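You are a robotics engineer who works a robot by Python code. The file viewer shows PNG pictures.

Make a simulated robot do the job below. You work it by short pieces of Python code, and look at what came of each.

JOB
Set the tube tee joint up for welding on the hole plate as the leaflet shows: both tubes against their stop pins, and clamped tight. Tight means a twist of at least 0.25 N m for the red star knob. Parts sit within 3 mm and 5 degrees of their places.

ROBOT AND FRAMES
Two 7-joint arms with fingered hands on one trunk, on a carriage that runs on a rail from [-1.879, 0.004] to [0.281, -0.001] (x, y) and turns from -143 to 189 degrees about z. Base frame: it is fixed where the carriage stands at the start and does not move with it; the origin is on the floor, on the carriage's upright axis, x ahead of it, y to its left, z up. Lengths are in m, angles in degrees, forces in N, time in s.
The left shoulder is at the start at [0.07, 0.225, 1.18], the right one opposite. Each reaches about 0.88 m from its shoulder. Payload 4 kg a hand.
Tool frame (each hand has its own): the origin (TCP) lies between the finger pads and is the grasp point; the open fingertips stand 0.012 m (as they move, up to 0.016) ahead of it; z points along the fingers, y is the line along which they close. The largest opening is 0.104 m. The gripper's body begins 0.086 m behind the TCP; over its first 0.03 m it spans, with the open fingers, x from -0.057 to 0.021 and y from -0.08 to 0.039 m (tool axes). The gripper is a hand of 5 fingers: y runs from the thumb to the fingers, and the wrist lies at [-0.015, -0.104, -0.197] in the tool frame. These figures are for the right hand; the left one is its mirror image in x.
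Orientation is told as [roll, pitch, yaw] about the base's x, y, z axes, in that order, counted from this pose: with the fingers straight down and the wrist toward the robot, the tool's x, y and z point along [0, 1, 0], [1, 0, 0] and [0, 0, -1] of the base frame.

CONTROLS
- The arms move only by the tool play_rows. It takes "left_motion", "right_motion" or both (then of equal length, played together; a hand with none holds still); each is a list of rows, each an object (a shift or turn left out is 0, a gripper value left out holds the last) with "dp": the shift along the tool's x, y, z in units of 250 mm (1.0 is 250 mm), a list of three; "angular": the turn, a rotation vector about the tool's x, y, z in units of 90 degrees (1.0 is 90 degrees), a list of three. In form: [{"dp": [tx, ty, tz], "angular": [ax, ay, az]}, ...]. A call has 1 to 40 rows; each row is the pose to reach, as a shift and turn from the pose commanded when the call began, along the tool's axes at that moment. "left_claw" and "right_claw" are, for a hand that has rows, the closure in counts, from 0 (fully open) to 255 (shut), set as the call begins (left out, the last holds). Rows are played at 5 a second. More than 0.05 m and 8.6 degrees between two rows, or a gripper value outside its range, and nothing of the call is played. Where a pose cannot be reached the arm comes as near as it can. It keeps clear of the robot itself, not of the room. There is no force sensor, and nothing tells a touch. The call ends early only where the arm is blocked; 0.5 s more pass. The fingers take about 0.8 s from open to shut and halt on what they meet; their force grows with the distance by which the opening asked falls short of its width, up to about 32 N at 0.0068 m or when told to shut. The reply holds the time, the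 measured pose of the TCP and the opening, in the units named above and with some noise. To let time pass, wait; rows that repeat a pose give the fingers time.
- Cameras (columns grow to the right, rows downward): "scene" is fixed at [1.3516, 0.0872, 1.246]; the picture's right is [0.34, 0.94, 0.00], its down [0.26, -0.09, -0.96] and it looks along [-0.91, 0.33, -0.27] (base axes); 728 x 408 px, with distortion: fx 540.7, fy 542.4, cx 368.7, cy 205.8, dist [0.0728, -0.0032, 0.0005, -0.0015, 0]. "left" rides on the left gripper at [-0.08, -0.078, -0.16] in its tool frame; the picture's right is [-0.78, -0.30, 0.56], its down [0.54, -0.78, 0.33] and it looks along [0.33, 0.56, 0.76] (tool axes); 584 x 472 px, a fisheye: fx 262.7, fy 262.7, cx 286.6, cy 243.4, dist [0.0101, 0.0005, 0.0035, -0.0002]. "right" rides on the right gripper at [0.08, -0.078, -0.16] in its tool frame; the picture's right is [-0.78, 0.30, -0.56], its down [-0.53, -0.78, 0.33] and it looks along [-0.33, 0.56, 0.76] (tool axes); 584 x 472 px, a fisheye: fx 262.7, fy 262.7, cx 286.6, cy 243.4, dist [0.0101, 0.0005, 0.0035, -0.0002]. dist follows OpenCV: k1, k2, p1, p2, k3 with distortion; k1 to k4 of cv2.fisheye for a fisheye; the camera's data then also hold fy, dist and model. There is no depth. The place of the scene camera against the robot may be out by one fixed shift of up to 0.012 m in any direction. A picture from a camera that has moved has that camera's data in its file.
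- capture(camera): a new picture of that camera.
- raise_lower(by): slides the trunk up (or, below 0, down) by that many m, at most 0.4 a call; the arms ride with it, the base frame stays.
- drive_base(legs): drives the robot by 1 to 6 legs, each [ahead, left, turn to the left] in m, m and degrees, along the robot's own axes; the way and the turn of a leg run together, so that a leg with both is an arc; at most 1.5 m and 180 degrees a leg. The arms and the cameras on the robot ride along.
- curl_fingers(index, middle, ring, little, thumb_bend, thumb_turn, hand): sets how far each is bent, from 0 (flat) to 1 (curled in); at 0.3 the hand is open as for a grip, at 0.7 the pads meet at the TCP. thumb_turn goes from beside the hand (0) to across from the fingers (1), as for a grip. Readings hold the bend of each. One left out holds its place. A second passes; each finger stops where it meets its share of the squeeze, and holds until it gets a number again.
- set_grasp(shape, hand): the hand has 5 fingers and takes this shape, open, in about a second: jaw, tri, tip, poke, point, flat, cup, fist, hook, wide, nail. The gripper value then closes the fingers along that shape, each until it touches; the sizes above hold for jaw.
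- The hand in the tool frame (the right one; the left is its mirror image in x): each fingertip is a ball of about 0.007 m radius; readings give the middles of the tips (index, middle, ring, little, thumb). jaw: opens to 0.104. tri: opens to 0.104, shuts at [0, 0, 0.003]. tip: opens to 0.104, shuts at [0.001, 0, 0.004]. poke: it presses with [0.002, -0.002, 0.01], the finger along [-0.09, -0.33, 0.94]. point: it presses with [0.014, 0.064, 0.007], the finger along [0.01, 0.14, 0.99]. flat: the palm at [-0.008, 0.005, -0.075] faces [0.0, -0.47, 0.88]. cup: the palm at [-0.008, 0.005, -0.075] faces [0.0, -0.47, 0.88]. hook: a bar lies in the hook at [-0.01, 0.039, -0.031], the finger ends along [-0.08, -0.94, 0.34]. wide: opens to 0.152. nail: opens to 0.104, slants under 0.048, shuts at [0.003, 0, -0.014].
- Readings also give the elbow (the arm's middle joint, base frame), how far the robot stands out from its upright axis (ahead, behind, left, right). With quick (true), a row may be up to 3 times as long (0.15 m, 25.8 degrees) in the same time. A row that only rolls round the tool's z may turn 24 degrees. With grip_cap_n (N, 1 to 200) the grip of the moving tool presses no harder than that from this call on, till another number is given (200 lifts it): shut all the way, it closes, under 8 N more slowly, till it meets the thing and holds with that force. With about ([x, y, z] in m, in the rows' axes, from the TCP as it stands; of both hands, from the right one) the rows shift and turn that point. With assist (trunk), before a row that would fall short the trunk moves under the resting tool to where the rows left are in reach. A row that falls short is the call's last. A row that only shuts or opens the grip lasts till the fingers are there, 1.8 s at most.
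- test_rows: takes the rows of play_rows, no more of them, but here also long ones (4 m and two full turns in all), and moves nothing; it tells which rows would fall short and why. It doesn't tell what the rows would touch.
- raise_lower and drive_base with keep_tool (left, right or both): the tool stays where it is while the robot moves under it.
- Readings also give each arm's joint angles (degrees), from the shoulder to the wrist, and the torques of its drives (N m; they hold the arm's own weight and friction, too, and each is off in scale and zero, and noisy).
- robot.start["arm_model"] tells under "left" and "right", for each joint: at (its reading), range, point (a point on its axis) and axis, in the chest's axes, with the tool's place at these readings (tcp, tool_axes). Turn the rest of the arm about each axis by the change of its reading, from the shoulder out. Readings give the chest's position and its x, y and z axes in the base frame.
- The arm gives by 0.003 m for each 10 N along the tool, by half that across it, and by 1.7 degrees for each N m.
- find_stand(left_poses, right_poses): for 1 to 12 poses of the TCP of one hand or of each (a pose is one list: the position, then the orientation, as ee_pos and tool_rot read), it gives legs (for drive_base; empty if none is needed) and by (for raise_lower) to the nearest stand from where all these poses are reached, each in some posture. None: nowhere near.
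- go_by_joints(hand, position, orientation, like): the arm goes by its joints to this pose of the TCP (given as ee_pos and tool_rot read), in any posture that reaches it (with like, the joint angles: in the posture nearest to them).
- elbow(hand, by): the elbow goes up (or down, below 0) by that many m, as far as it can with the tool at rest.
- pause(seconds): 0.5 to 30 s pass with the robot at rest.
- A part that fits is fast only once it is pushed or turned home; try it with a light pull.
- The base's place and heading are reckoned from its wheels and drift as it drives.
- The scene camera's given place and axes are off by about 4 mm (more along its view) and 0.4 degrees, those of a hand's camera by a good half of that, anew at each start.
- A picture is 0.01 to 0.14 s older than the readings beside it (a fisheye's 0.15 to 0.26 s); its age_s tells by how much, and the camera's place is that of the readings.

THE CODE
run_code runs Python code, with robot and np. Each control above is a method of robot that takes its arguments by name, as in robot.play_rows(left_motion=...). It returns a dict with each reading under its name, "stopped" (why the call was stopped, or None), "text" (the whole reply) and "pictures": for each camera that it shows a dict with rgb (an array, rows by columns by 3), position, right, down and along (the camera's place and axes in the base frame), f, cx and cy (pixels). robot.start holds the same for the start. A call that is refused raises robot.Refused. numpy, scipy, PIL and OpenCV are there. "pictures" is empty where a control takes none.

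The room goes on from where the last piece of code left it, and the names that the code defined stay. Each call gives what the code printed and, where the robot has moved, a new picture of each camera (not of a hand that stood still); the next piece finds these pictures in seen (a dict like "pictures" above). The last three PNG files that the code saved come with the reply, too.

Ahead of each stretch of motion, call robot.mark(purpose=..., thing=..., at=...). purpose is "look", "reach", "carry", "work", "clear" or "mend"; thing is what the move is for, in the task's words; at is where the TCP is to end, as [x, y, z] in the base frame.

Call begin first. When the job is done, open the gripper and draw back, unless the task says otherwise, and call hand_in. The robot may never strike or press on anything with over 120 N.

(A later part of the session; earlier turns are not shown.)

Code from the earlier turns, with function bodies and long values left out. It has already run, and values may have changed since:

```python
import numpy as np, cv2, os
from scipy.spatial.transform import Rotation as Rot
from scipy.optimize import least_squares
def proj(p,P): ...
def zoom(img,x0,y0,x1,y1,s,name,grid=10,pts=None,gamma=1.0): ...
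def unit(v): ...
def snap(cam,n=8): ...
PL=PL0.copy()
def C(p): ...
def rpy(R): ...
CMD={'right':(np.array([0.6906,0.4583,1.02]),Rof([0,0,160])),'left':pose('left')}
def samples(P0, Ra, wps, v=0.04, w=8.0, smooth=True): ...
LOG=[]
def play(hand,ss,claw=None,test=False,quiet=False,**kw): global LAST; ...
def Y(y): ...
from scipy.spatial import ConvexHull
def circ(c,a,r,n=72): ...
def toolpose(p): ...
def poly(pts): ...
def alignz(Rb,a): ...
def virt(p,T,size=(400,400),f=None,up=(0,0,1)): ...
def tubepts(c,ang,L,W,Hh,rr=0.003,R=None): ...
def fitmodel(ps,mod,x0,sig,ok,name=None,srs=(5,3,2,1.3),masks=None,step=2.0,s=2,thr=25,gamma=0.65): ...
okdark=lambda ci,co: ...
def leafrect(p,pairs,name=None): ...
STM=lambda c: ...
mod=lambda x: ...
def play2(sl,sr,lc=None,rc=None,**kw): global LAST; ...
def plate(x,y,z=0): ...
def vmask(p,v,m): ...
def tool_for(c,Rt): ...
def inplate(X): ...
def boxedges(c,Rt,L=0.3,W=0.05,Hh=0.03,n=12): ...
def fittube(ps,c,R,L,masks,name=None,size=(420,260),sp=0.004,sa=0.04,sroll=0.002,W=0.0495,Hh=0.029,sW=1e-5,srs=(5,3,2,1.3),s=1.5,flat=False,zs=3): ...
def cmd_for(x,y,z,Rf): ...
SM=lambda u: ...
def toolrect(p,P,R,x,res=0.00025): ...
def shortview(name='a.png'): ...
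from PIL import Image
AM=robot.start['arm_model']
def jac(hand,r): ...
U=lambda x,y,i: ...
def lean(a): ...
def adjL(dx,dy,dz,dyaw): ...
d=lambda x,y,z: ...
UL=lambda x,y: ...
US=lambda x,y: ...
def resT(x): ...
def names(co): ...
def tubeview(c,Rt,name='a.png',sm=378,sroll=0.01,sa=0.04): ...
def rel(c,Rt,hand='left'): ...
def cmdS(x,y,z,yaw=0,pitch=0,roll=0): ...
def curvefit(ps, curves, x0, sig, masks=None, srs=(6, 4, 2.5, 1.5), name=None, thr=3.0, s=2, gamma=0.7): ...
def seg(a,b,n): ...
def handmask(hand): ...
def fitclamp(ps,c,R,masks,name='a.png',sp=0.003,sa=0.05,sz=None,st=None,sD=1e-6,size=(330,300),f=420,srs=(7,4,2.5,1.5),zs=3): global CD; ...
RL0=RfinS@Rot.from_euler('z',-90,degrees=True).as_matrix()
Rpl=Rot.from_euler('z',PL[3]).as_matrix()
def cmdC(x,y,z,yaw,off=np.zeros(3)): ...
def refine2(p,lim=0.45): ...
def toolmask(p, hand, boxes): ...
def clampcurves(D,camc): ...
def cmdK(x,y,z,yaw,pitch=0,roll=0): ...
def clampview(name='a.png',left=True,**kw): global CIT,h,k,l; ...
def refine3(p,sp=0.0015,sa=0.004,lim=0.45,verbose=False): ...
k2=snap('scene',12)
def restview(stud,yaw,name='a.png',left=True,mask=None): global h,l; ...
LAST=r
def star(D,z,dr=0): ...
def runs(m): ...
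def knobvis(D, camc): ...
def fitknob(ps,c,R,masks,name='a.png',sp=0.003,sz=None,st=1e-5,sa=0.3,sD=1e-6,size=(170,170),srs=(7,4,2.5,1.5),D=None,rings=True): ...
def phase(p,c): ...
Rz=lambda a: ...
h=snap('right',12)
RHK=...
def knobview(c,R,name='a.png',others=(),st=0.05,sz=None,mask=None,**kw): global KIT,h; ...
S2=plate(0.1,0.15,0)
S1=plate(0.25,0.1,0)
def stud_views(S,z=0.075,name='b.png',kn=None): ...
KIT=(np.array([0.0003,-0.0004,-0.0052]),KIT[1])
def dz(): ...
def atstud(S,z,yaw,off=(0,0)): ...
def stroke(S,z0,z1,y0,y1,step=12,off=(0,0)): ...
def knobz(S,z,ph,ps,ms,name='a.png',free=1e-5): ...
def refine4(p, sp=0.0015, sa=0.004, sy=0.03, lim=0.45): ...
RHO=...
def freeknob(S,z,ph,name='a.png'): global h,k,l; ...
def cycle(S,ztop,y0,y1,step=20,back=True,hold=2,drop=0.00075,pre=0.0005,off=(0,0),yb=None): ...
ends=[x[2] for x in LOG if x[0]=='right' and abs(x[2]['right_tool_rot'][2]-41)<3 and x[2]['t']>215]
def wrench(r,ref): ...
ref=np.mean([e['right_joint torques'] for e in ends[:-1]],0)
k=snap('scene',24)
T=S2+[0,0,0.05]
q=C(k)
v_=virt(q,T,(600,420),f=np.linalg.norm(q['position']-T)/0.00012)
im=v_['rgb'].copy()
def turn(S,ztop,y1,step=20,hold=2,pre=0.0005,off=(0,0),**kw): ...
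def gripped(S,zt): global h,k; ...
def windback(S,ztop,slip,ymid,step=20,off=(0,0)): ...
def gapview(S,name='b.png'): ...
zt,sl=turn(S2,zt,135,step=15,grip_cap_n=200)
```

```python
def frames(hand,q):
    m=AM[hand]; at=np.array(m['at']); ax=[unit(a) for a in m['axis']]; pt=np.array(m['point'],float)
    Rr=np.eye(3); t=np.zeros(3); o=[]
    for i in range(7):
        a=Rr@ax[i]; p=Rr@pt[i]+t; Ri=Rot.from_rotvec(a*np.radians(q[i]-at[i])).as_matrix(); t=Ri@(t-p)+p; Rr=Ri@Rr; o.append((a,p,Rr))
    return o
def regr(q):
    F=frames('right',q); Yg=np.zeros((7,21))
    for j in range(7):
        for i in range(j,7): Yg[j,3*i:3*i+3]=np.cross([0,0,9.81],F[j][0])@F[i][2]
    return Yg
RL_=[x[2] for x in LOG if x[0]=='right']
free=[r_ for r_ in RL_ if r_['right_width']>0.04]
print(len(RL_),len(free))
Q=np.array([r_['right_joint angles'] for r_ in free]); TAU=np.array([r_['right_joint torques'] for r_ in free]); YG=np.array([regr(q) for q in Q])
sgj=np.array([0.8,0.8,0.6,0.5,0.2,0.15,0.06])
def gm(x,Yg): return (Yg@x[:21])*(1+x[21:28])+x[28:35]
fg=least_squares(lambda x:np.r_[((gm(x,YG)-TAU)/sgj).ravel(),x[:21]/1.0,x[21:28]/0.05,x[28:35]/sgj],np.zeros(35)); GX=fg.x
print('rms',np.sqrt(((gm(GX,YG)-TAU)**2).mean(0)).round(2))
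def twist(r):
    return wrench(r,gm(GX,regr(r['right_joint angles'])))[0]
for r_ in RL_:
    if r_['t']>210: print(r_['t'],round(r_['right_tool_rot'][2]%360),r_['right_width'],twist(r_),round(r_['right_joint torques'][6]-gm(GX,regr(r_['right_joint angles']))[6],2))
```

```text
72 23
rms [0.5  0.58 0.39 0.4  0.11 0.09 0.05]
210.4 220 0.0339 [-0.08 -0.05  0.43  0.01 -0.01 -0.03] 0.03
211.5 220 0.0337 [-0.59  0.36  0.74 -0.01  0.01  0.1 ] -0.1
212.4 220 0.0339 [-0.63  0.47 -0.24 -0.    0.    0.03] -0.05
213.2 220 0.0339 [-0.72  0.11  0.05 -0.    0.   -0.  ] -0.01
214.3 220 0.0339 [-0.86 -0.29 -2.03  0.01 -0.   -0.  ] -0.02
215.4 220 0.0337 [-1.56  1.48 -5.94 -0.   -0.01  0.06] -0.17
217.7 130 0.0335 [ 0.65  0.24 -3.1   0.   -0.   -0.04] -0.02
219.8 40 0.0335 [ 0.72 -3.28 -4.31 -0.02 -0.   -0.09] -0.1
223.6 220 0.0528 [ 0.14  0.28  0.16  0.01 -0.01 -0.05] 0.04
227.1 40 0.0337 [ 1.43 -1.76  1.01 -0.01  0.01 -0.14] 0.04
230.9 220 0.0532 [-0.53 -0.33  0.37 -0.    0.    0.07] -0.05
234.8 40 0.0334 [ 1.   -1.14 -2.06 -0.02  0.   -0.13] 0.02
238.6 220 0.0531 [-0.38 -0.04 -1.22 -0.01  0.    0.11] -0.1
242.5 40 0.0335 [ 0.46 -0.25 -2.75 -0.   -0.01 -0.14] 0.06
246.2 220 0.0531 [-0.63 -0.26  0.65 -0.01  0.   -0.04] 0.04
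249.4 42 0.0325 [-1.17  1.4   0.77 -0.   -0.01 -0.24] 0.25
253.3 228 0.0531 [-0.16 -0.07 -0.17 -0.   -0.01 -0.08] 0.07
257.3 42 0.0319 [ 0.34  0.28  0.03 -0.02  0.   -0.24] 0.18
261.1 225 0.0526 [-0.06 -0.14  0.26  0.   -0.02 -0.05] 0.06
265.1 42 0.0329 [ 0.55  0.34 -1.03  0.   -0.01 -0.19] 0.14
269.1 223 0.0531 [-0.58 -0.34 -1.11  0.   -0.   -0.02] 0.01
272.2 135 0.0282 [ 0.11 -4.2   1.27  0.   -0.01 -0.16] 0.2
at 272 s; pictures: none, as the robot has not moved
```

```python
def more(S,zt,dy,step=10,off=(0,0),dz=0):
    Pa,Ra_=CMD['right']; y0=rpy(Ra_)[2]%360; drop=0.0015*dy/360
    r=play('right',stroke(S,Pa[2],Pa[2]-drop+dz,y0,y0-dy,step,off),quiet=True)
    w=twist(r); print('  t',r['t'],'yaw',r['right_tool_rot'][2],'w',r['right_width'],'wrench',w,'tau7',r['right_joint torques'][6],'tips',np.round(np.array(r['right_fingertips'])[[0,1,4]]*1000,1).tolist())
    return gripped(S,zt-drop)+(w[5],)
for i in range(3):
    zt,sl,tw=more(S2,zt,30)
    if tw<-0.4 or sl>8 or LAST['stopped']: break
gapview(S2)
```

```text
err mm [ 1.7 -0.9  1.2] deg [ 0.33  0.3  -0.1 ] rows 4
  t 273.3 yaw 104.9 w 0.0282 wrench [-2.06  0.36  0.36  0.   -0.02 -0.13] tau7 0.39 tips [[10.5, 23.3, 4.1], [-8.9, 22.0, 4.2], [-0.6, -26.0, 2.7]]
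  gripped (13, array([ 0.5,  1.3, -1. , -0.6, -1.5,  1. ]), np.float64(2.57), np.float64(0.15)) z 71.18 phase 28.6 hand yaw in picture 107.5 lag 5.0
  err mm [ 0.6 -1.2  0.2] deg [-0.17  0.15 -0.1 ] rows 4
  t 274.4 yaw 74.9 w 0.029 wrench [-1.87  0.11 -0.3  -0.01 -0.   -0.23] tau7 0.45 tips [[9.0, 23.7, 3.6], [-9.0, 21.7, 3.8], [1.6, -26.7, 2.7]]
  gripped (12, array([ 1.9,  0.2, -1.8,  3.4,  1.8,  0.2]), np.float64(2.69), np.float64(0.13)) z 70.44 phase 55.7 hand yaw in picture 77.7 lag 2.0
  err mm [ 0.2 -1.5  0.2] deg [ 0.21  0.21 -0.  ] rows 4
  t 275.5 yaw 45.0 w 0.0291 wrench [-1.5   0.38 -1.51 -0.01 -0.   -0.23] tau7 0.43 tips [[8.3, 22.2, 4.0], [-8.9, 22.6, 4.3], [1.1, -26.0, 2.8]]
  gripped (8, array([ 0.6,  0.2, -1.6,  2.2, -1.8,  1. ]), np.float64(2.73), np.float64(0.09)) z 70.49 phase 27.5 hand yaw in picture 47.7 lag 3.8
at 275 s; pictures: scene, right, a.png, b.png
```

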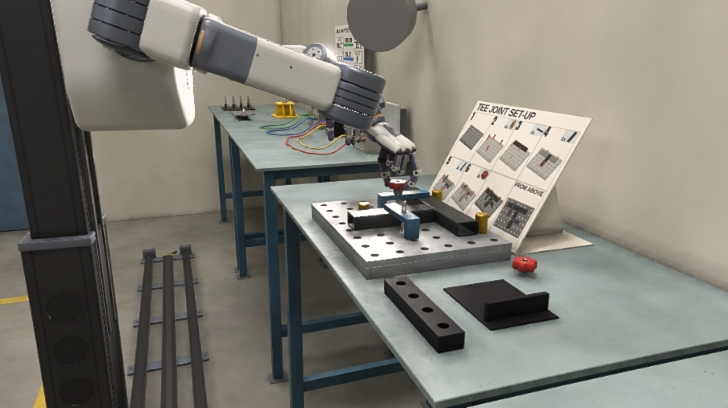

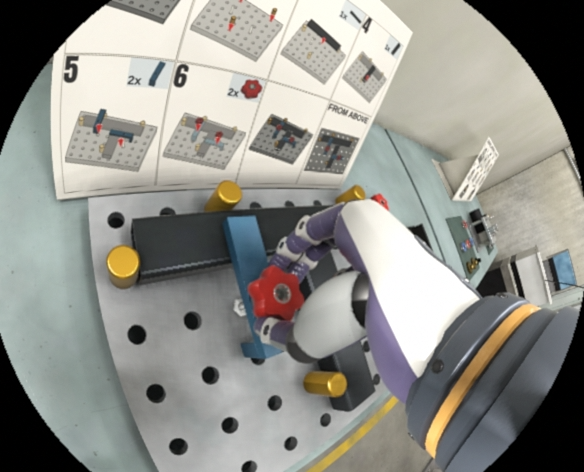

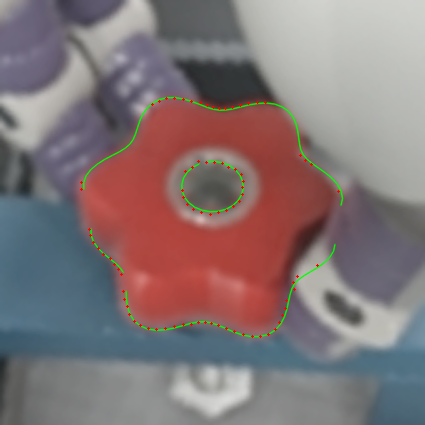

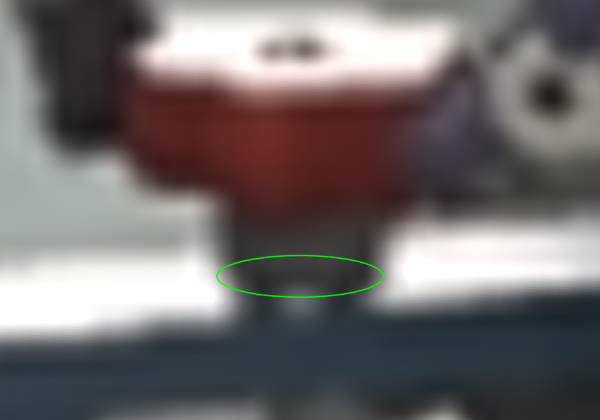

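```python
windback(S2,zt,sl,215)
Pa,Ra_=CMD['right']; y0=rpy(Ra_)[2]%360
zt,sl=turn(S2,zt,y0-40,step=12); tw=twist(LAST)[5]; print(twist(LAST))
for i in range(3):
    if tw<-0.4 or sl>8 or LAST['stopped']: break
    zt,sl,tw=more(S2,zt,40,step=12)
gapview(S2)
```

```text
err mm [-0.5 -2.1  0.7] deg [-0.08  0.21 -0.07] rows 12
  back t 279.1 yaw 226.8 [0.2462, 0.5603, 0.9618]
  err mm [ 0.4 -0.1 -0.2] deg [-0.18 -0.22 -0.07] rows 7
  turned t 281.7 [0.247, 0.5625, 0.9602] [0.2, 0.2, -173.3] 0.0289 tau [22.83, -1.09, 7.41, 2.05, 0.54, 0.64, 0.27] tips [[9.9, 23.5, 4.4], [-8.9, 23.6, 3.1], [-1.2, -26.2, 3.9]]
  gripped (10, array([-0.1,  0.3, -1.5,  1.2, -1.5,  0.6]), np.float64(2.24), np.float64(0.15)) z 70.11 phase 49.3 hand yaw in picture -171.1 lag 4.4
[-1.35  0.79 -2.66  0.01 -0.01 -0.11]
  err mm [-0.1 -1.1  0.1] deg [0.14 0.03 0.63] rows 5
  t 283.0 yaw 147.4 w 0.0287 wrench [ 1.22  1.28  0.2   0.01 -0.   -0.34] tau7 0.43 tips [[9.1, 21.5, 3.7], [-8.9, 23.3, 2.9], [-2.6, -26.2, 2.1]]
  gripped (11, array([ 0.5,  1.7,  0.1,  0.3, -2. ,  0.1]), np.float64(2.37), np.float64(0.14)) z 69.99 phase 13.1 hand yaw in picture 149.7 lag 7.4
  err mm [-0.9 -1.2  0.5] deg [ 0.22 -0.04  1.13] rows 5
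  t 284.4 yaw 107.9 w 0.0287 wrench [ 3.18  1.31 -3.81 -0.01  0.   -0.56] tau7 0.52 tips [[9.1, 21.5, 3.7], [-8.6, 24.2, 3.9], [-2.8, -25.5, 2.4]]
  gripped (13, array([ 1.2,  0.4, -1.6, -1.5, -0.8, -0.6]), np.float64(0.35), np.float64(0.1)) z 70.32 phase 35.5 hand yaw in picture 108.2 lag 11.4
at 284 s; pictures: scene, right, a.png, b.png
```

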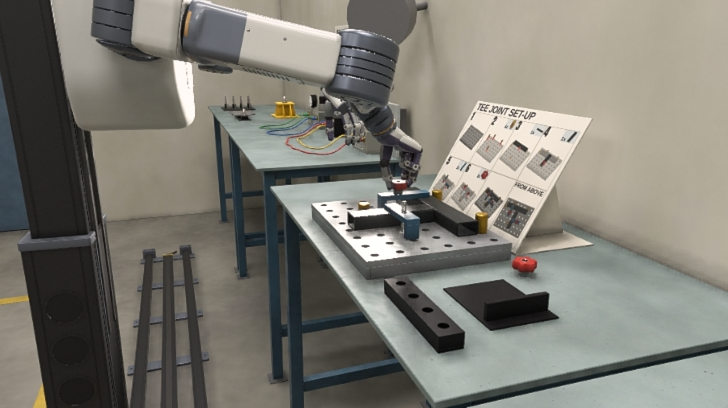

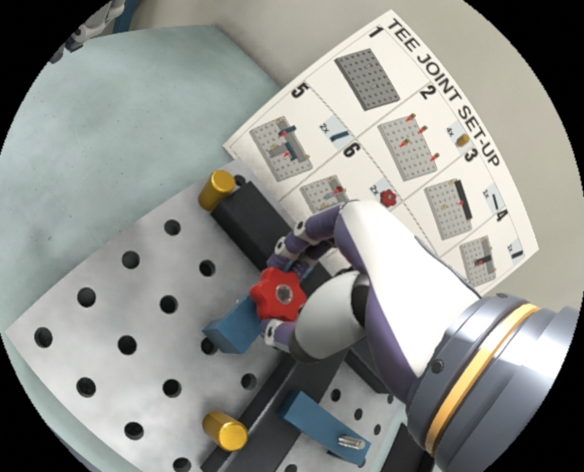

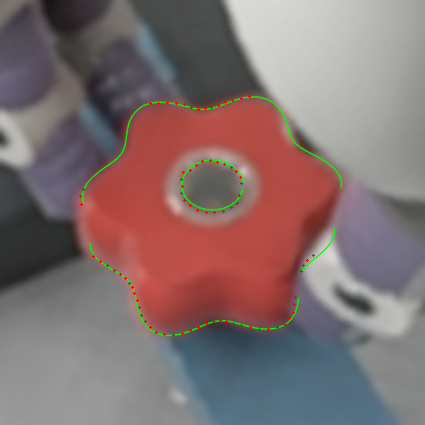

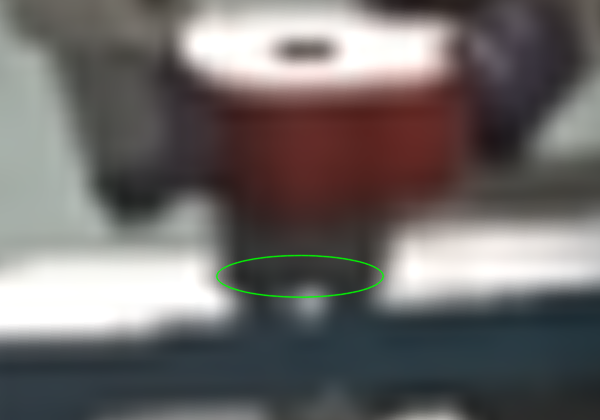

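```python
zt,sl,tw=more(S2,zt,20,step=8)
print(LAST['right_tool_rot'],rpy(CMD['right'][1]))
```

```text
err mm [-1.1 -0.8  0.5] deg [0.21 0.19 1.23] rows 4
  t 285.6 yaw 88.0 w 0.0269 wrench [ 2.38 -0.94 -3.38 -0.02  0.01 -0.98] tau7 0.89 tips [[9.1, 21.5, 3.7], [-8.6, 24.2, 3.9], [-3.2, -25.7, 1.0]]
  gripped (11, array([ 1. ,  0.9, -0.8,  1.3,  2.4,  0.5]), np.float64(1.63), np.float64(0.18)) z 70.5 phase 18.3 hand yaw in picture 89.6 lag 12.7
[0.2, -0.2, 88.0] [ 0.      0.     86.7685]
at 286 s; pictures: scene, right, a.png
```

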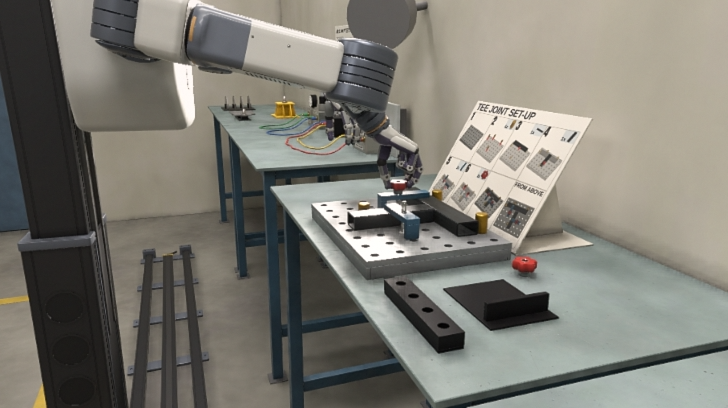

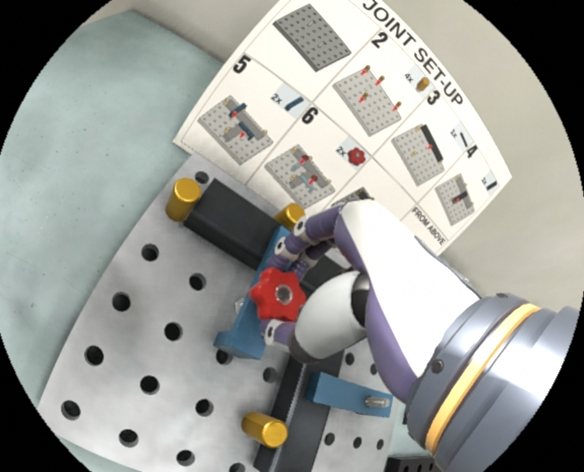

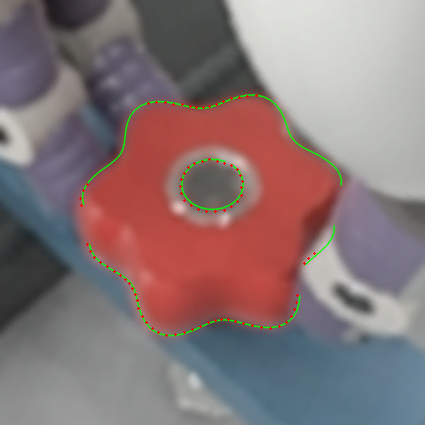

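```python
robot.mark(purpose='clear',thing='red star knob',at=[0.25,0.565,1.0])
Pa,Ra_=CMD['right']
r=play('right',[(Pa,Ra_)],claw=112)
a=freeknob(S2,0.070,17)
l=snap('left',12); refine3(l)
KM=lambda p,S:(lambda uv:poly(uv[ConvexHull(uv).vertices]))(proj(p,np.vstack([circ(S+[0,0,z],[0,0,1],rr) for z,rr in ((0.041,0.012),(0.053,0.024),(0.071,0.024))])))
m1=KM(C(h),S2); m2=KM(C(l),S2)
c1,R1c,_=fitclamp([C(h),C(l)],plate(0.101,0.1494,0.042),Rpl@Rz(91),[lambda u:RHO(u) or m1(u),m2],'b.png',size=(260,260),srs=(5,3,2,1.5),f=380,sz=0.0005,st=0.005)
print('clamp',inplate(c1),Rot.from_matrix(Rpl.T@R1c).as_euler('xyz',degrees=True))
```

```text
t 287.1 stop None pos [0.2468, 0.5628, 0.9603] rot [0.1, 0.1, 86.9] w 0.0586
  q [76.6, 18.0, -96.8, 96.9, 38.4, -76.4, 87.3] tau [22.41, -1.92, 8.52, 1.4, -0.79, 0.18, 0.26] elbow [0.5582, 0.3649, 1.2138] chest z 1.2925
  bend [0.47, 0.47, 0.95, 0.97, 0.49, 1.0] tips [[0.0091, 0.0369, 0.0036], [-0.0079, 0.0363, 0.0046], [-0.025, -0.0066, -0.0557], [-0.0359, -0.0075, -0.0641], [-0.0002, -0.0375, 0.0028]]
  err mm [-0.2 -0.2  0.3] deg [-0.09  0.11  0.13] rows 1
(11, array([ 0.2,  0.2, -0. ,  0.5,  0.8,  0. ]), np.float64(0.08), np.float64(0.22))
on axis (array([100.  , 150.  ,  70.81]), np.float64(17.7)) free (array([ 99.72, 150.23,  70.69]), np.float64(18.0)) tool z 0.9599
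clamp [101.3308 148.9627  42.4079] [ 0.0275 -0.0536 88.6929]
at 287 s; pictures: scene, right, a.png, b.png
```

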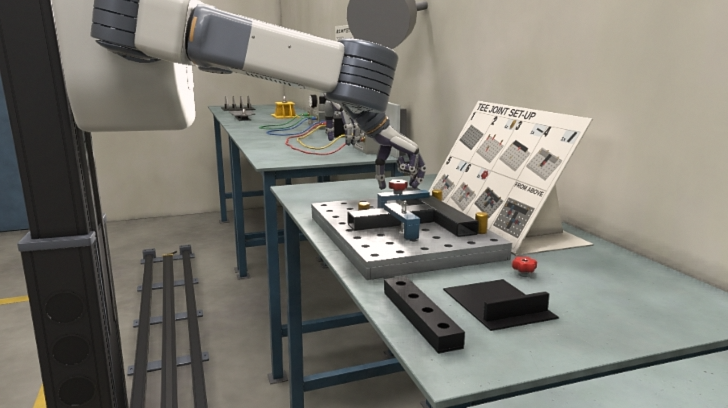

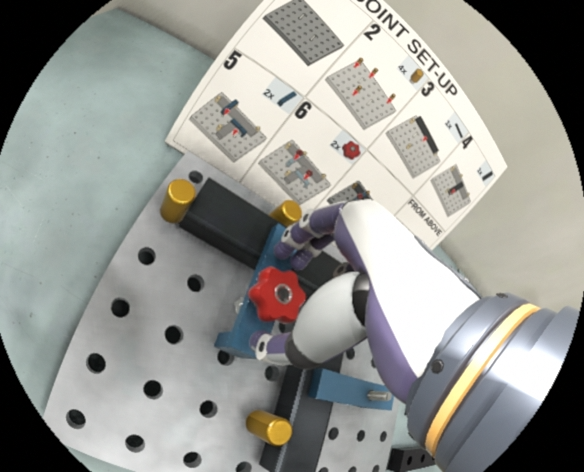

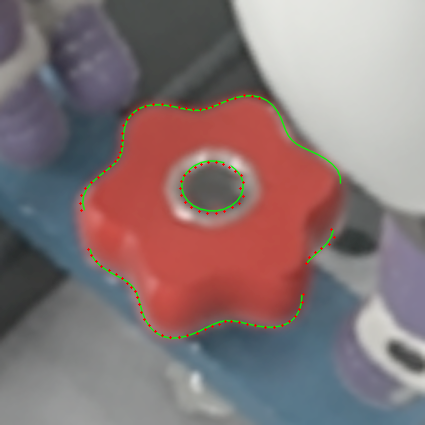

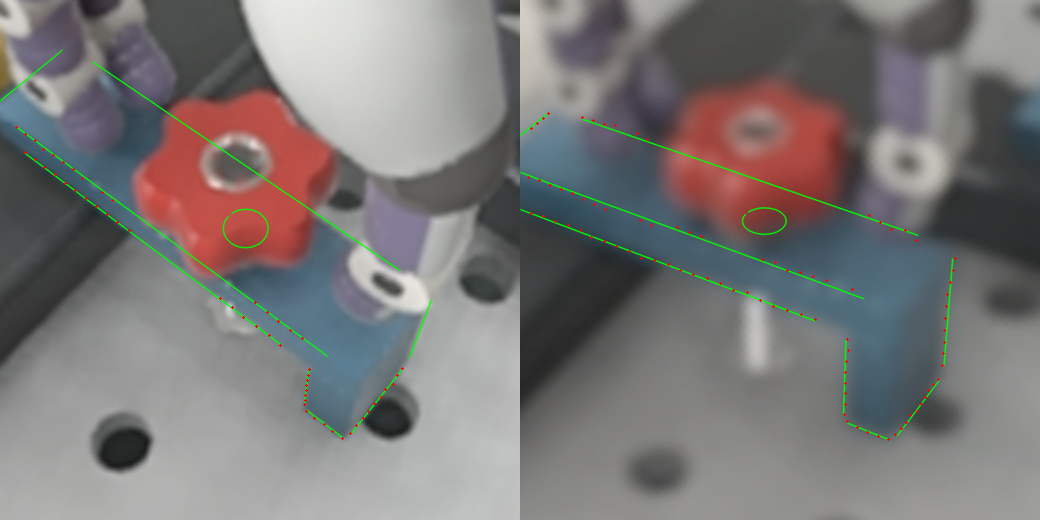

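```python
def blue_or_red(p):
    im=p['rgb'].astype(int); m=((im[...,2]-im[...,0]>18)|(im[...,0]-im[...,1]>40)).astype(np.uint8); m=cv2.dilate(m,np.ones((7,7),np.uint8))
    return lambda u: m[int(np.clip(u[1],0,m.shape[0]-1)),int(np.clip(u[0],0,m.shape[1]-1))]>0
k=snap('scene',16)
bm=blue_or_red(h)
cL,RL=fittube([C(h)],plate(0.162,0.213,0.0147),RL0,0.30,[lambda u:RHO(u) or bm(u) or u[0]>290],'a.png',size=(600,400),W=0.0491,Hh=0.0277,srs=(4,3,2),flat=True,s=1.6)
print('long',inplate(cL),Rot.from_matrix(Rpl.T@RL).as_euler('xyz',degrees=True))
cL,RL=fittube([C(k)],plate(0.162,0.213,0.0147),RL0,0.30,[lambda u:u[0]<436],None,W=0.0491,Hh=0.0277,srs=(4,3,2),flat=True,s=1.6)
print('long scene',inplate(cL),Rot.from_matrix(Rpl.T@RL).as_euler('xyz',degrees=True))
a_=k2['rgb'].astype(float); b_=k['rgb'].astype(float)
zoom(np.dstack([a_.mean(2),b_.mean(2),b_.mean(2)]).astype(np.uint8),335,170,505,260,7,'b.png',grid=20)
```

```text
long [162.108  213.7416  14.7013] [ 0.      0.     -0.0386]
long scene [163.985  213.9744  14.7003] [ 0.     -0.     -0.3232]
at 287 s; pictures: a.png, b.png
```

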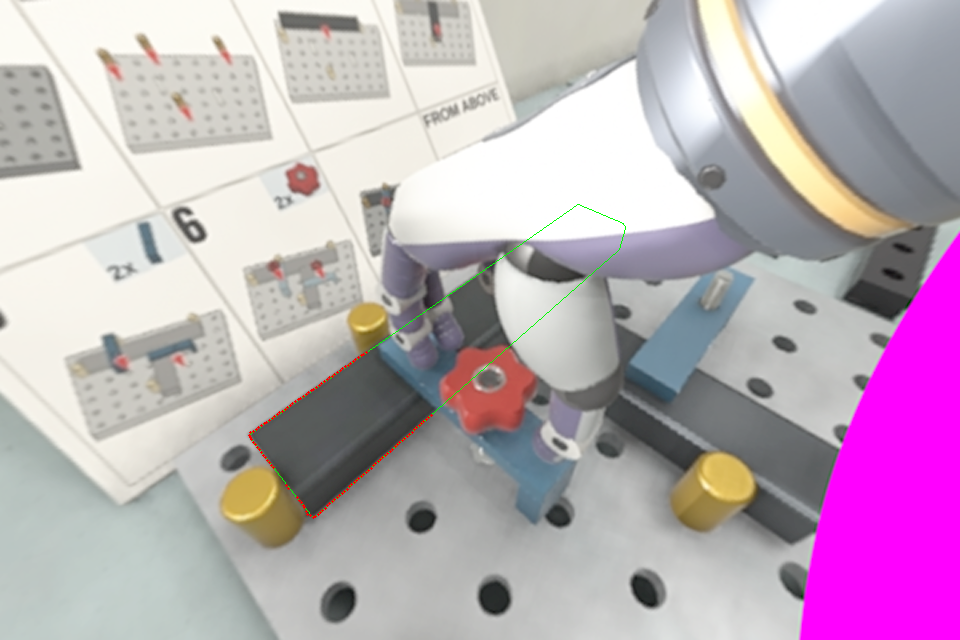

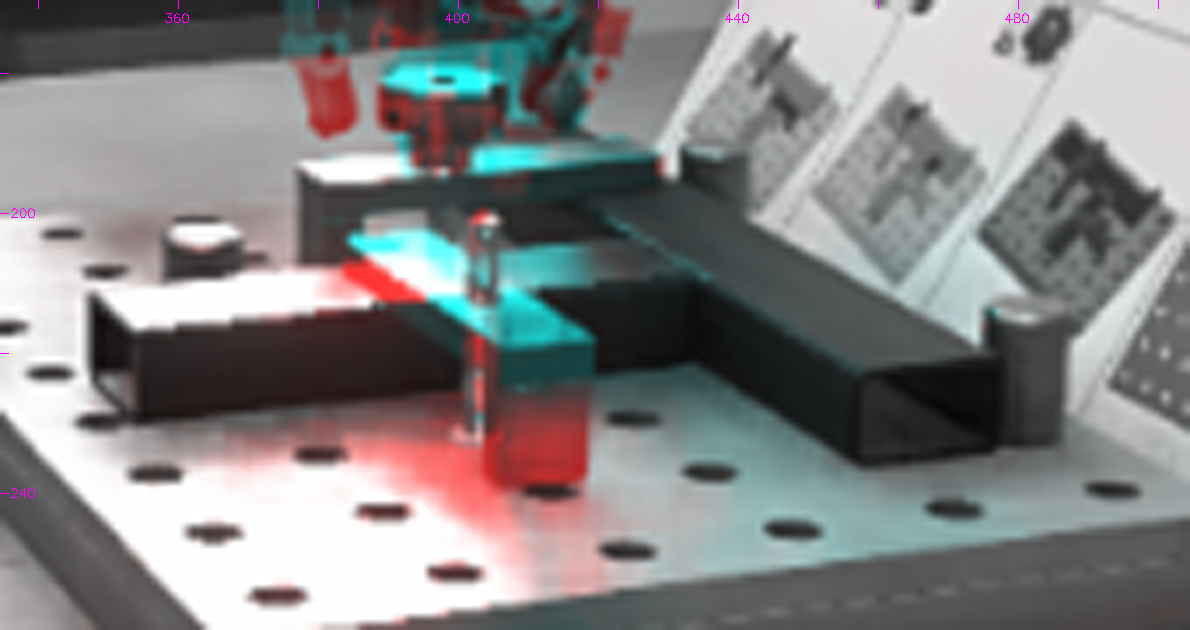

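```python
Pa,Ra_=CMD['right']
cK=np.array([0.5909,0.6676,0.8886]); yK=98.0
Pk=np.array([cK[0],cK[1],0.8838])+Y(yK)@np.array([0,0.0008,0])+[-0.0003,0,0]
robot.mark(purpose='reach',thing='red star knob',at=Pk.tolist())
wps=[(Pa+[0,0,0.02],Ra_,0.014),(Pa+[0.02,0.003,0.045],Y(88),0.03),(np.array([0.48,0.62,1.0]),Y(94),0.045),(Pk+[-0.005,-0.003,0.06],Y(yK),0.04),(Pk+[0,0,0.004],Y(yK),0.016),(Pk,Y(yK),0.004)]
ss=samples(*CMD['right'],wps,0.04,8.3); print(len(ss))
t=play('right',ss,test=True)
if 'every row' in t['text']:
    r=play('right',ss)
    RHOo=RHO
    cK,RK=knobview(cK,Rz(9.8),sz=0.0002,st=1e-5,mask=RHO)
```

```text
17
17 rows: every row is in reach
right fingertips at the last pose, as now bent (base frame): [[0.577, 0.704, 0.88], [0.594, 0.705, 0.88], [0.616, 0.665, 0.94], [0.627, 0.665, 0.947], [0.596, 0.632, 0.881]]
t 290.8 stop None pos [0.5906, 0.6684, 0.8829] rot [0.0, -0.1, 98.0] w 0.0584
  q [70.7, 43.9, -95.0, 63.7, 74.5, -31.2, 16.6] tau [22.0, 3.31, 7.81, 1.14, -0.12, 0.75, 0.32] elbow [0.6907, 0.2806, 1.2061] chest z 1.2925
  bend [0.47, 0.47, 0.95, 0.96, 0.49, 1.0] tips [[0.0091, 0.0369, 0.0036], [-0.0079, 0.0363, 0.0046], [-0.0244, -0.0073, -0.0553], [-0.0359, -0.0095, -0.0619], [-0.0002, -0.0375, 0.0028]]
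  err mm [ 0.1  0.  -0.9] deg [ 0.1   0.01 -0.  ] rows 17
(3, array([-0.7,  0.8, -0.2, -0.1,  0.7, -2. ]), np.float64(0.06))
tool [0.5898 0.6691 0.8833] [ 0.0337 -0.0261 97.8861] cmd [0.5905 0.6684 0.8838] [ 0.  0. 98.]
knob [0.5907 0.6676 0.8883] [443.3677 255.9273  -8.2035] axis [-0. -0.] phase 8.769658723111965 in tool [-0.613  -1.5703 -4.92  ] [0.0337 0.0261]
at 291 s; pictures: scene, right, a.png
```

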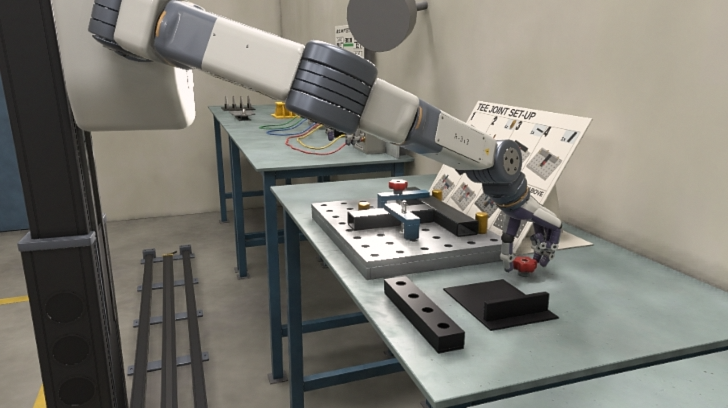

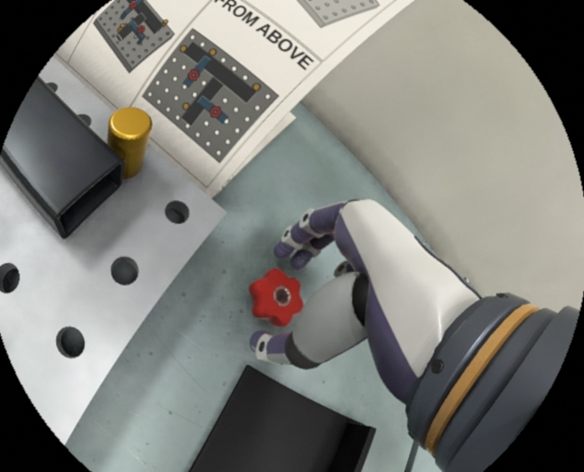

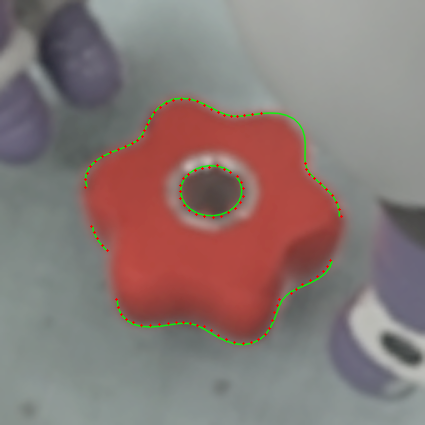

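```python
Pa,Ra_=CMD['right']
r=play('right',[(Pa,Ra_)]*5,claw=255,grip_cap_n=18)
cK,RK=knobview(cK,Rz(9),sz=0.0005)
Ph=atstud(S1,0.9905,260)[0]
wps=[(Pa+[0,0,0.03],Ra_,0.013),(Pa+[-0.015,-0.015,0.095],Y(122),0.035),(np.array([0.48,0.57,1.012]),Y(195),0.045),(Ph+[0.004,0.003,0.02],Y(256),0.045),(Ph+[0,0,0.003],Y(260),0.012),(Ph,Y(260),0.003)]
ss=samples(*CMD['right'],wps,0.04,8.3); print(len(ss))
t=play('right',ss,test=True)
t=play('right',[ss[i] for i in (3,6,9,12,16,20,len(ss)-1)]+[atstud(S1,0.965,y) for y in range(260,10,-20)],test=True)
```

```text
t 293.2 stop None pos [0.5907, 0.6683, 0.8827] rot [0.0, -0.1, 98.0] w 0.0353
  q [70.6, 44.0, -95.0, 63.8, 74.4, -31.2, 16.6] tau [23.24, 2.63, 7.95, 0.67, 0.07, 0.73, 0.19] elbow [0.6907, 0.2806, 1.2061] chest z 1.2925
  bend [0.57, 0.57, 1.0, 1.0, 0.55, 1.0] tips [[0.0093, 0.0237, 0.0035], [-0.0088, 0.0244, 0.0039], [-0.0245, -0.0058, -0.0654], [-0.0358, -0.0069, -0.069], [-0.0005, -0.0272, 0.003]]
  err mm [ 0.2 -0.1 -1.1] deg [ 0.1   0.01 -0.  ] rows 5
(3, array([-0.3,  0.2, -1. , -0.6,  0.1, -1.4]), np.float64(0.03))
tool [0.5905 0.6684 0.8824] [-0.0084  0.0094 97.9202] cmd [0.5905 0.6684 0.8838] [ 0.  0. 98.]
knob [0.5913 0.6689 0.8874] [443.9883 257.1879  -9.017 ] axis [-0.628   0.0707] phase 9.866509755250142 in tool [-0.8774  0.4091 -5.0875] [0.6038 0.1471]
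26
26 rows: every row is in reach
right fingertips at the last pose, as now bent (base frame): [[0.402, 0.487, 0.986], [0.384, 0.49, 0.986], [0.373, 0.522, 1.055], [0.363, 0.525, 1.06], [0.402, 0.538, 0.987]]
20 rows: every row is in reach
right fingertips at the last pose, as now bent (base frame): [[0.417, 0.529, 0.961], [0.423, 0.512, 0.961], [0.4, 0.487, 1.03], [0.403, 0.476, 1.035], [0.372, 0.503, 0.962]]
at 293 s; pictures: scene, right, a.png
```

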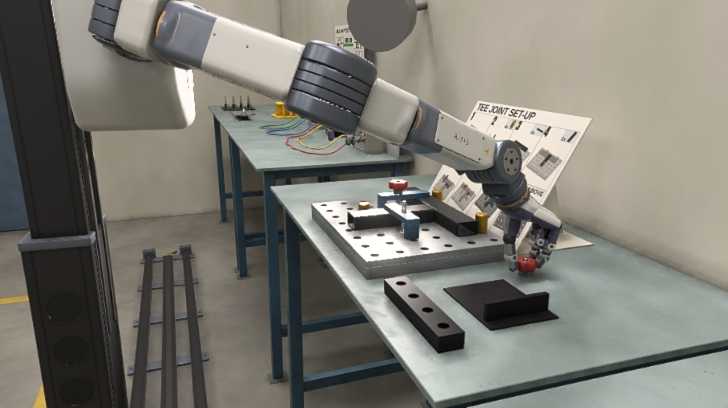

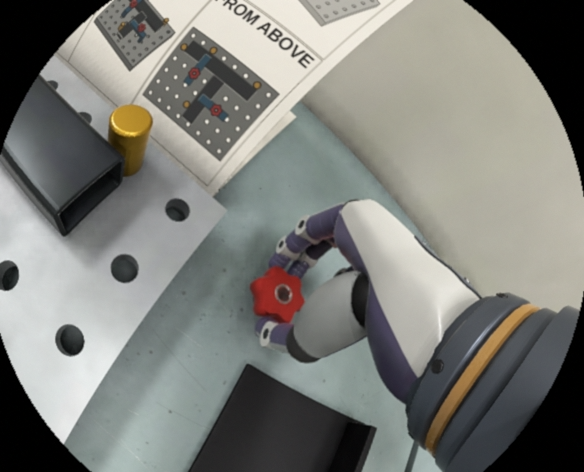

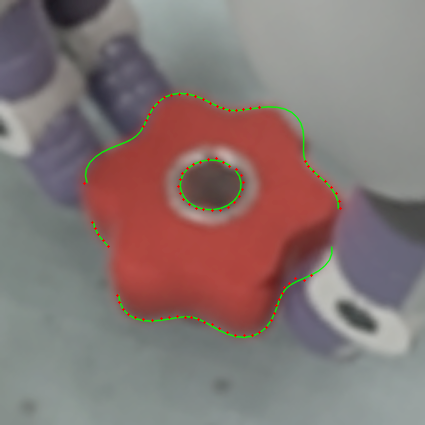

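```python
robot.mark(purpose='carry',thing='red star knob',at=[S1[0],S1[1],0.966])
r=play('right',ss)
l=snap('left',16); print(refine3(l)); k=snap('scene',16)
KIT=(np.array([-0.0003,0,-0.0052]),KIT[1])
cK,RK=knobview(None,None,sz=0.0003)
stud_views(S1,kn=(cK,RK))
```

```text
t 299.1 stop None pos [0.3973, 0.5119, 0.9911] rot [0.0, -0.2, -99.8] w 0.0342
  q [78.5, 22.6, -87.9, 65.4, 109.7, -107.8, -128.3] tau [24.61, -0.59, 7.16, 1.43, 0.66, -0.36, 0.25] elbow [0.5823, 0.3598, 1.2241] chest z 1.291
  bend [0.57, 0.57, 1.0, 1.0, 0.57, 1.0] tips [[0.0093, 0.0236, 0.0044], [-0.0088, 0.0244, 0.0039], [-0.0249, -0.0036, -0.0662], [-0.0366, -0.0051, -0.0707], [-0.0011, -0.0263, 0.0026]]
  err mm [0.5 0.1 0.6] deg [-0.2   0.03  0.2 ] rows 26
(16, array([-0.2,  0.6,  0.4, -0.7,  0.3, -0.7]), np.float64(0.09))
(12, array([ 2. , -0.9, -1.5, -0.7, -3.1, -9.5]), np.float64(0.11))
tool [0.3966 0.5131 0.9897] [   0.1248   -0.164  -100.3233] cmd [0.3968 0.5118 0.9905] [   0.    0. -100.]
knob [0.3946 0.5128 0.9948] [247.6833 100.5928  98.3356] axis [-1.4449  0.1191] phase 172.87755691724 in tool [-1.9885  0.6576 -5.1259] [-1.3181  0.3057]
at 299 s; pictures: scene, right, a.png, b.png
```

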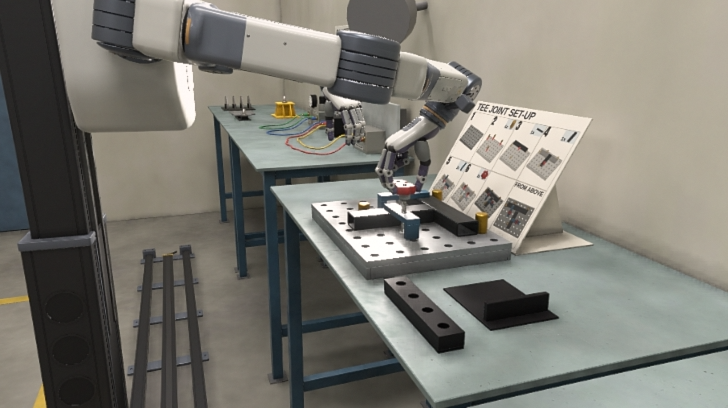

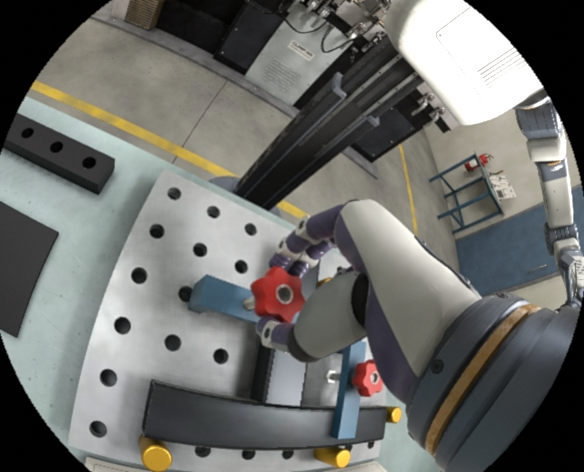

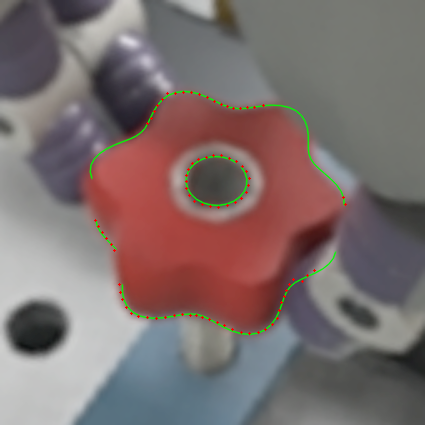

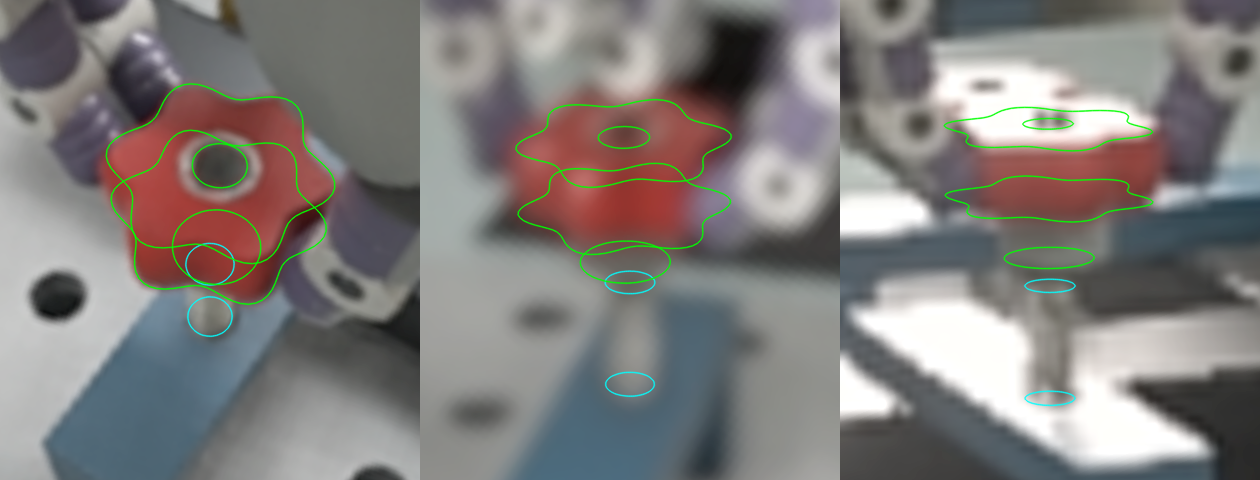

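```python
Pa,Ra_=CMD['right']
d0=np.array([0.0016,-0.0009,0])
r=play('right',[(Pa+d0+[0,0,-z/1000],Ra_) for z in (1.5,4,7,9.5,11)])
l=snap('left',12); refine3(l); k=snap('scene',12)
cK,RK=knobview(None,None,sz=0.0003)
stud_views(S1,kn=(cK,RK)); print(twist(r))
```

```text
t 300.3 stop None pos [0.3967, 0.5106, 0.9804] rot [0.0, -0.2, -99.8] w 0.0342
  q [77.5, 22.6, -88.1, 65.1, 108.9, -107.0, -129.0] tau [23.69, 0.05, 7.31, 1.5, 0.74, -0.4, 0.2] elbow [0.5805, 0.3564, 1.2216] chest z 1.291
  bend [0.57, 0.57, 1.0, 1.0, 0.55, 1.0] tips [[0.0089, 0.0233, 0.004], [-0.0088, 0.0244, 0.0039], [-0.0249, -0.0036, -0.0662], [-0.0366, -0.0051, -0.0707], [0.0014, -0.026, 0.0033]]
  err mm [-1.7 -0.3  0.9] deg [-0.2   0.03  0.2 ] rows 5
(12, array([ 0.9, -0.3,  0.5,  0.1, -0.5, -0.4]), np.float64(0.11))
tool [0.398  0.5115 0.9798] [  0.0685  -0.1673 -99.8421] cmd [0.3984 0.5109 0.9795] [   0.    0. -100.]
knob [0.3966 0.5109 0.9849] [249.7468  98.695   88.434 ] axis [-0.9987 -0.1189] phase 171.32932809435553 in tool [-1.2449  0.8237 -5.0783] [-0.8952  0.4552]
[ 0.25 -0.86  0.13 -0.    0.01  0.05]
at 300 s; pictures: scene, right, a.png, b.png
```

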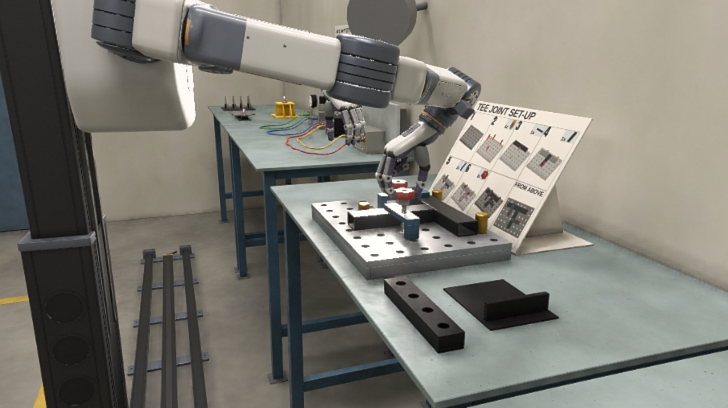

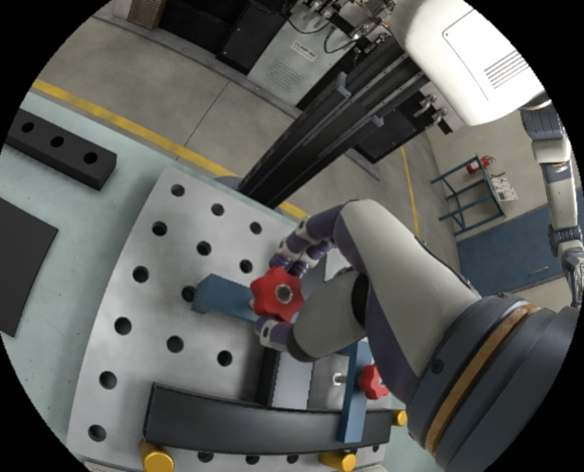

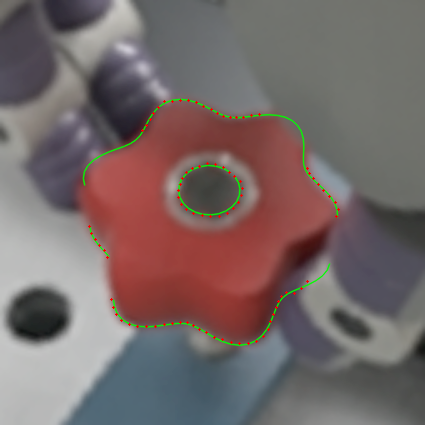

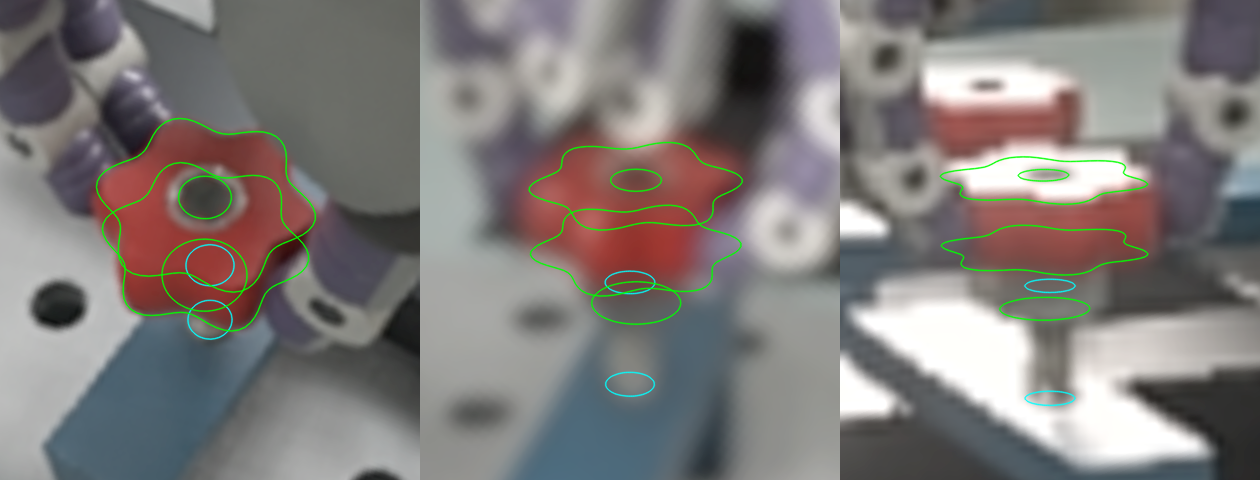

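```python
AX=np.array([-0.0008,0.0002,0])
ss=[atstud(S1,z,260,off=(0.0003,-0.0003)) for z in (0.9765,0.9725,0.9685,0.9657,0.9645)]
r=play('right',ss); print(twist(r))
robot.mark(purpose='work',thing='red star knob',at=[S1[0],S1[1],0.9605])
r=play('right',stroke(S1,0.9645,0.9635,260,20,step=16)); print(twist(r))
zt,sl=gripped(S1,0.0748)
gapview(S1)
```

```text
t 301.6 stop None pos [0.3972, 0.511, 0.9676] rot [0.0, -0.2, -99.8] w 0.0342
  q [76.3, 21.9, -88.3, 63.7, 107.9, -106.3, -130.1] tau [21.8, -0.68, 6.1, 1.16, 0.27, 0.01, 0.27] elbow [0.5808, 0.3609, 1.2175] chest z 1.2902
  bend [0.57, 0.57, 1.0, 1.0, 0.55, 1.0] tips [[0.0089, 0.0233, 0.004], [-0.0088, 0.0244, 0.0039], [-0.0249, -0.0036, -0.0662], [-0.0366, -0.0051, -0.0707], [0.0014, -0.026, 0.0033]]
  err mm [-0.8 -1.   3.1] deg [-0.2   0.03  0.2 ] rows 5
[ 0.3  -0.37 -4.35  0.   -0.02 -0.06]
t 305.2 stop None pos [0.3968, 0.5126, 0.9658] rot [0.1, -0.1, 20.1] w 0.0335
  q [69.6, 25.6, -86.7, 100.4, 45.6, -115.7, 135.0] tau [17.92, -1.44, 6.3, 2.72, -0.01, 0.13, 0.23] elbow [0.5987, 0.3403, 1.1803] chest z 1.2897
  bend [0.57, 0.58, 1.0, 1.0, 0.55, 1.0] tips [[0.009, 0.0231, 0.0038], [-0.0091, 0.0227, 0.0026], [-0.0249, -0.0036, -0.0662], [-0.0366, -0.0051, -0.0707], [-0.0012, -0.0262, 0.003]]
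  err mm [ 0.4 -0.3  2.3] deg [ 0.13 -0.06  0.1 ] rows 16
[-1.14 -2.77 -5.1   0.   -0.01 -0.2 ]
  gripped None z 74.04 phase 58.9 hand yaw in picture 20.0 lag 2.9
at 305 s; pictures: scene, right, a.png, b.png
```

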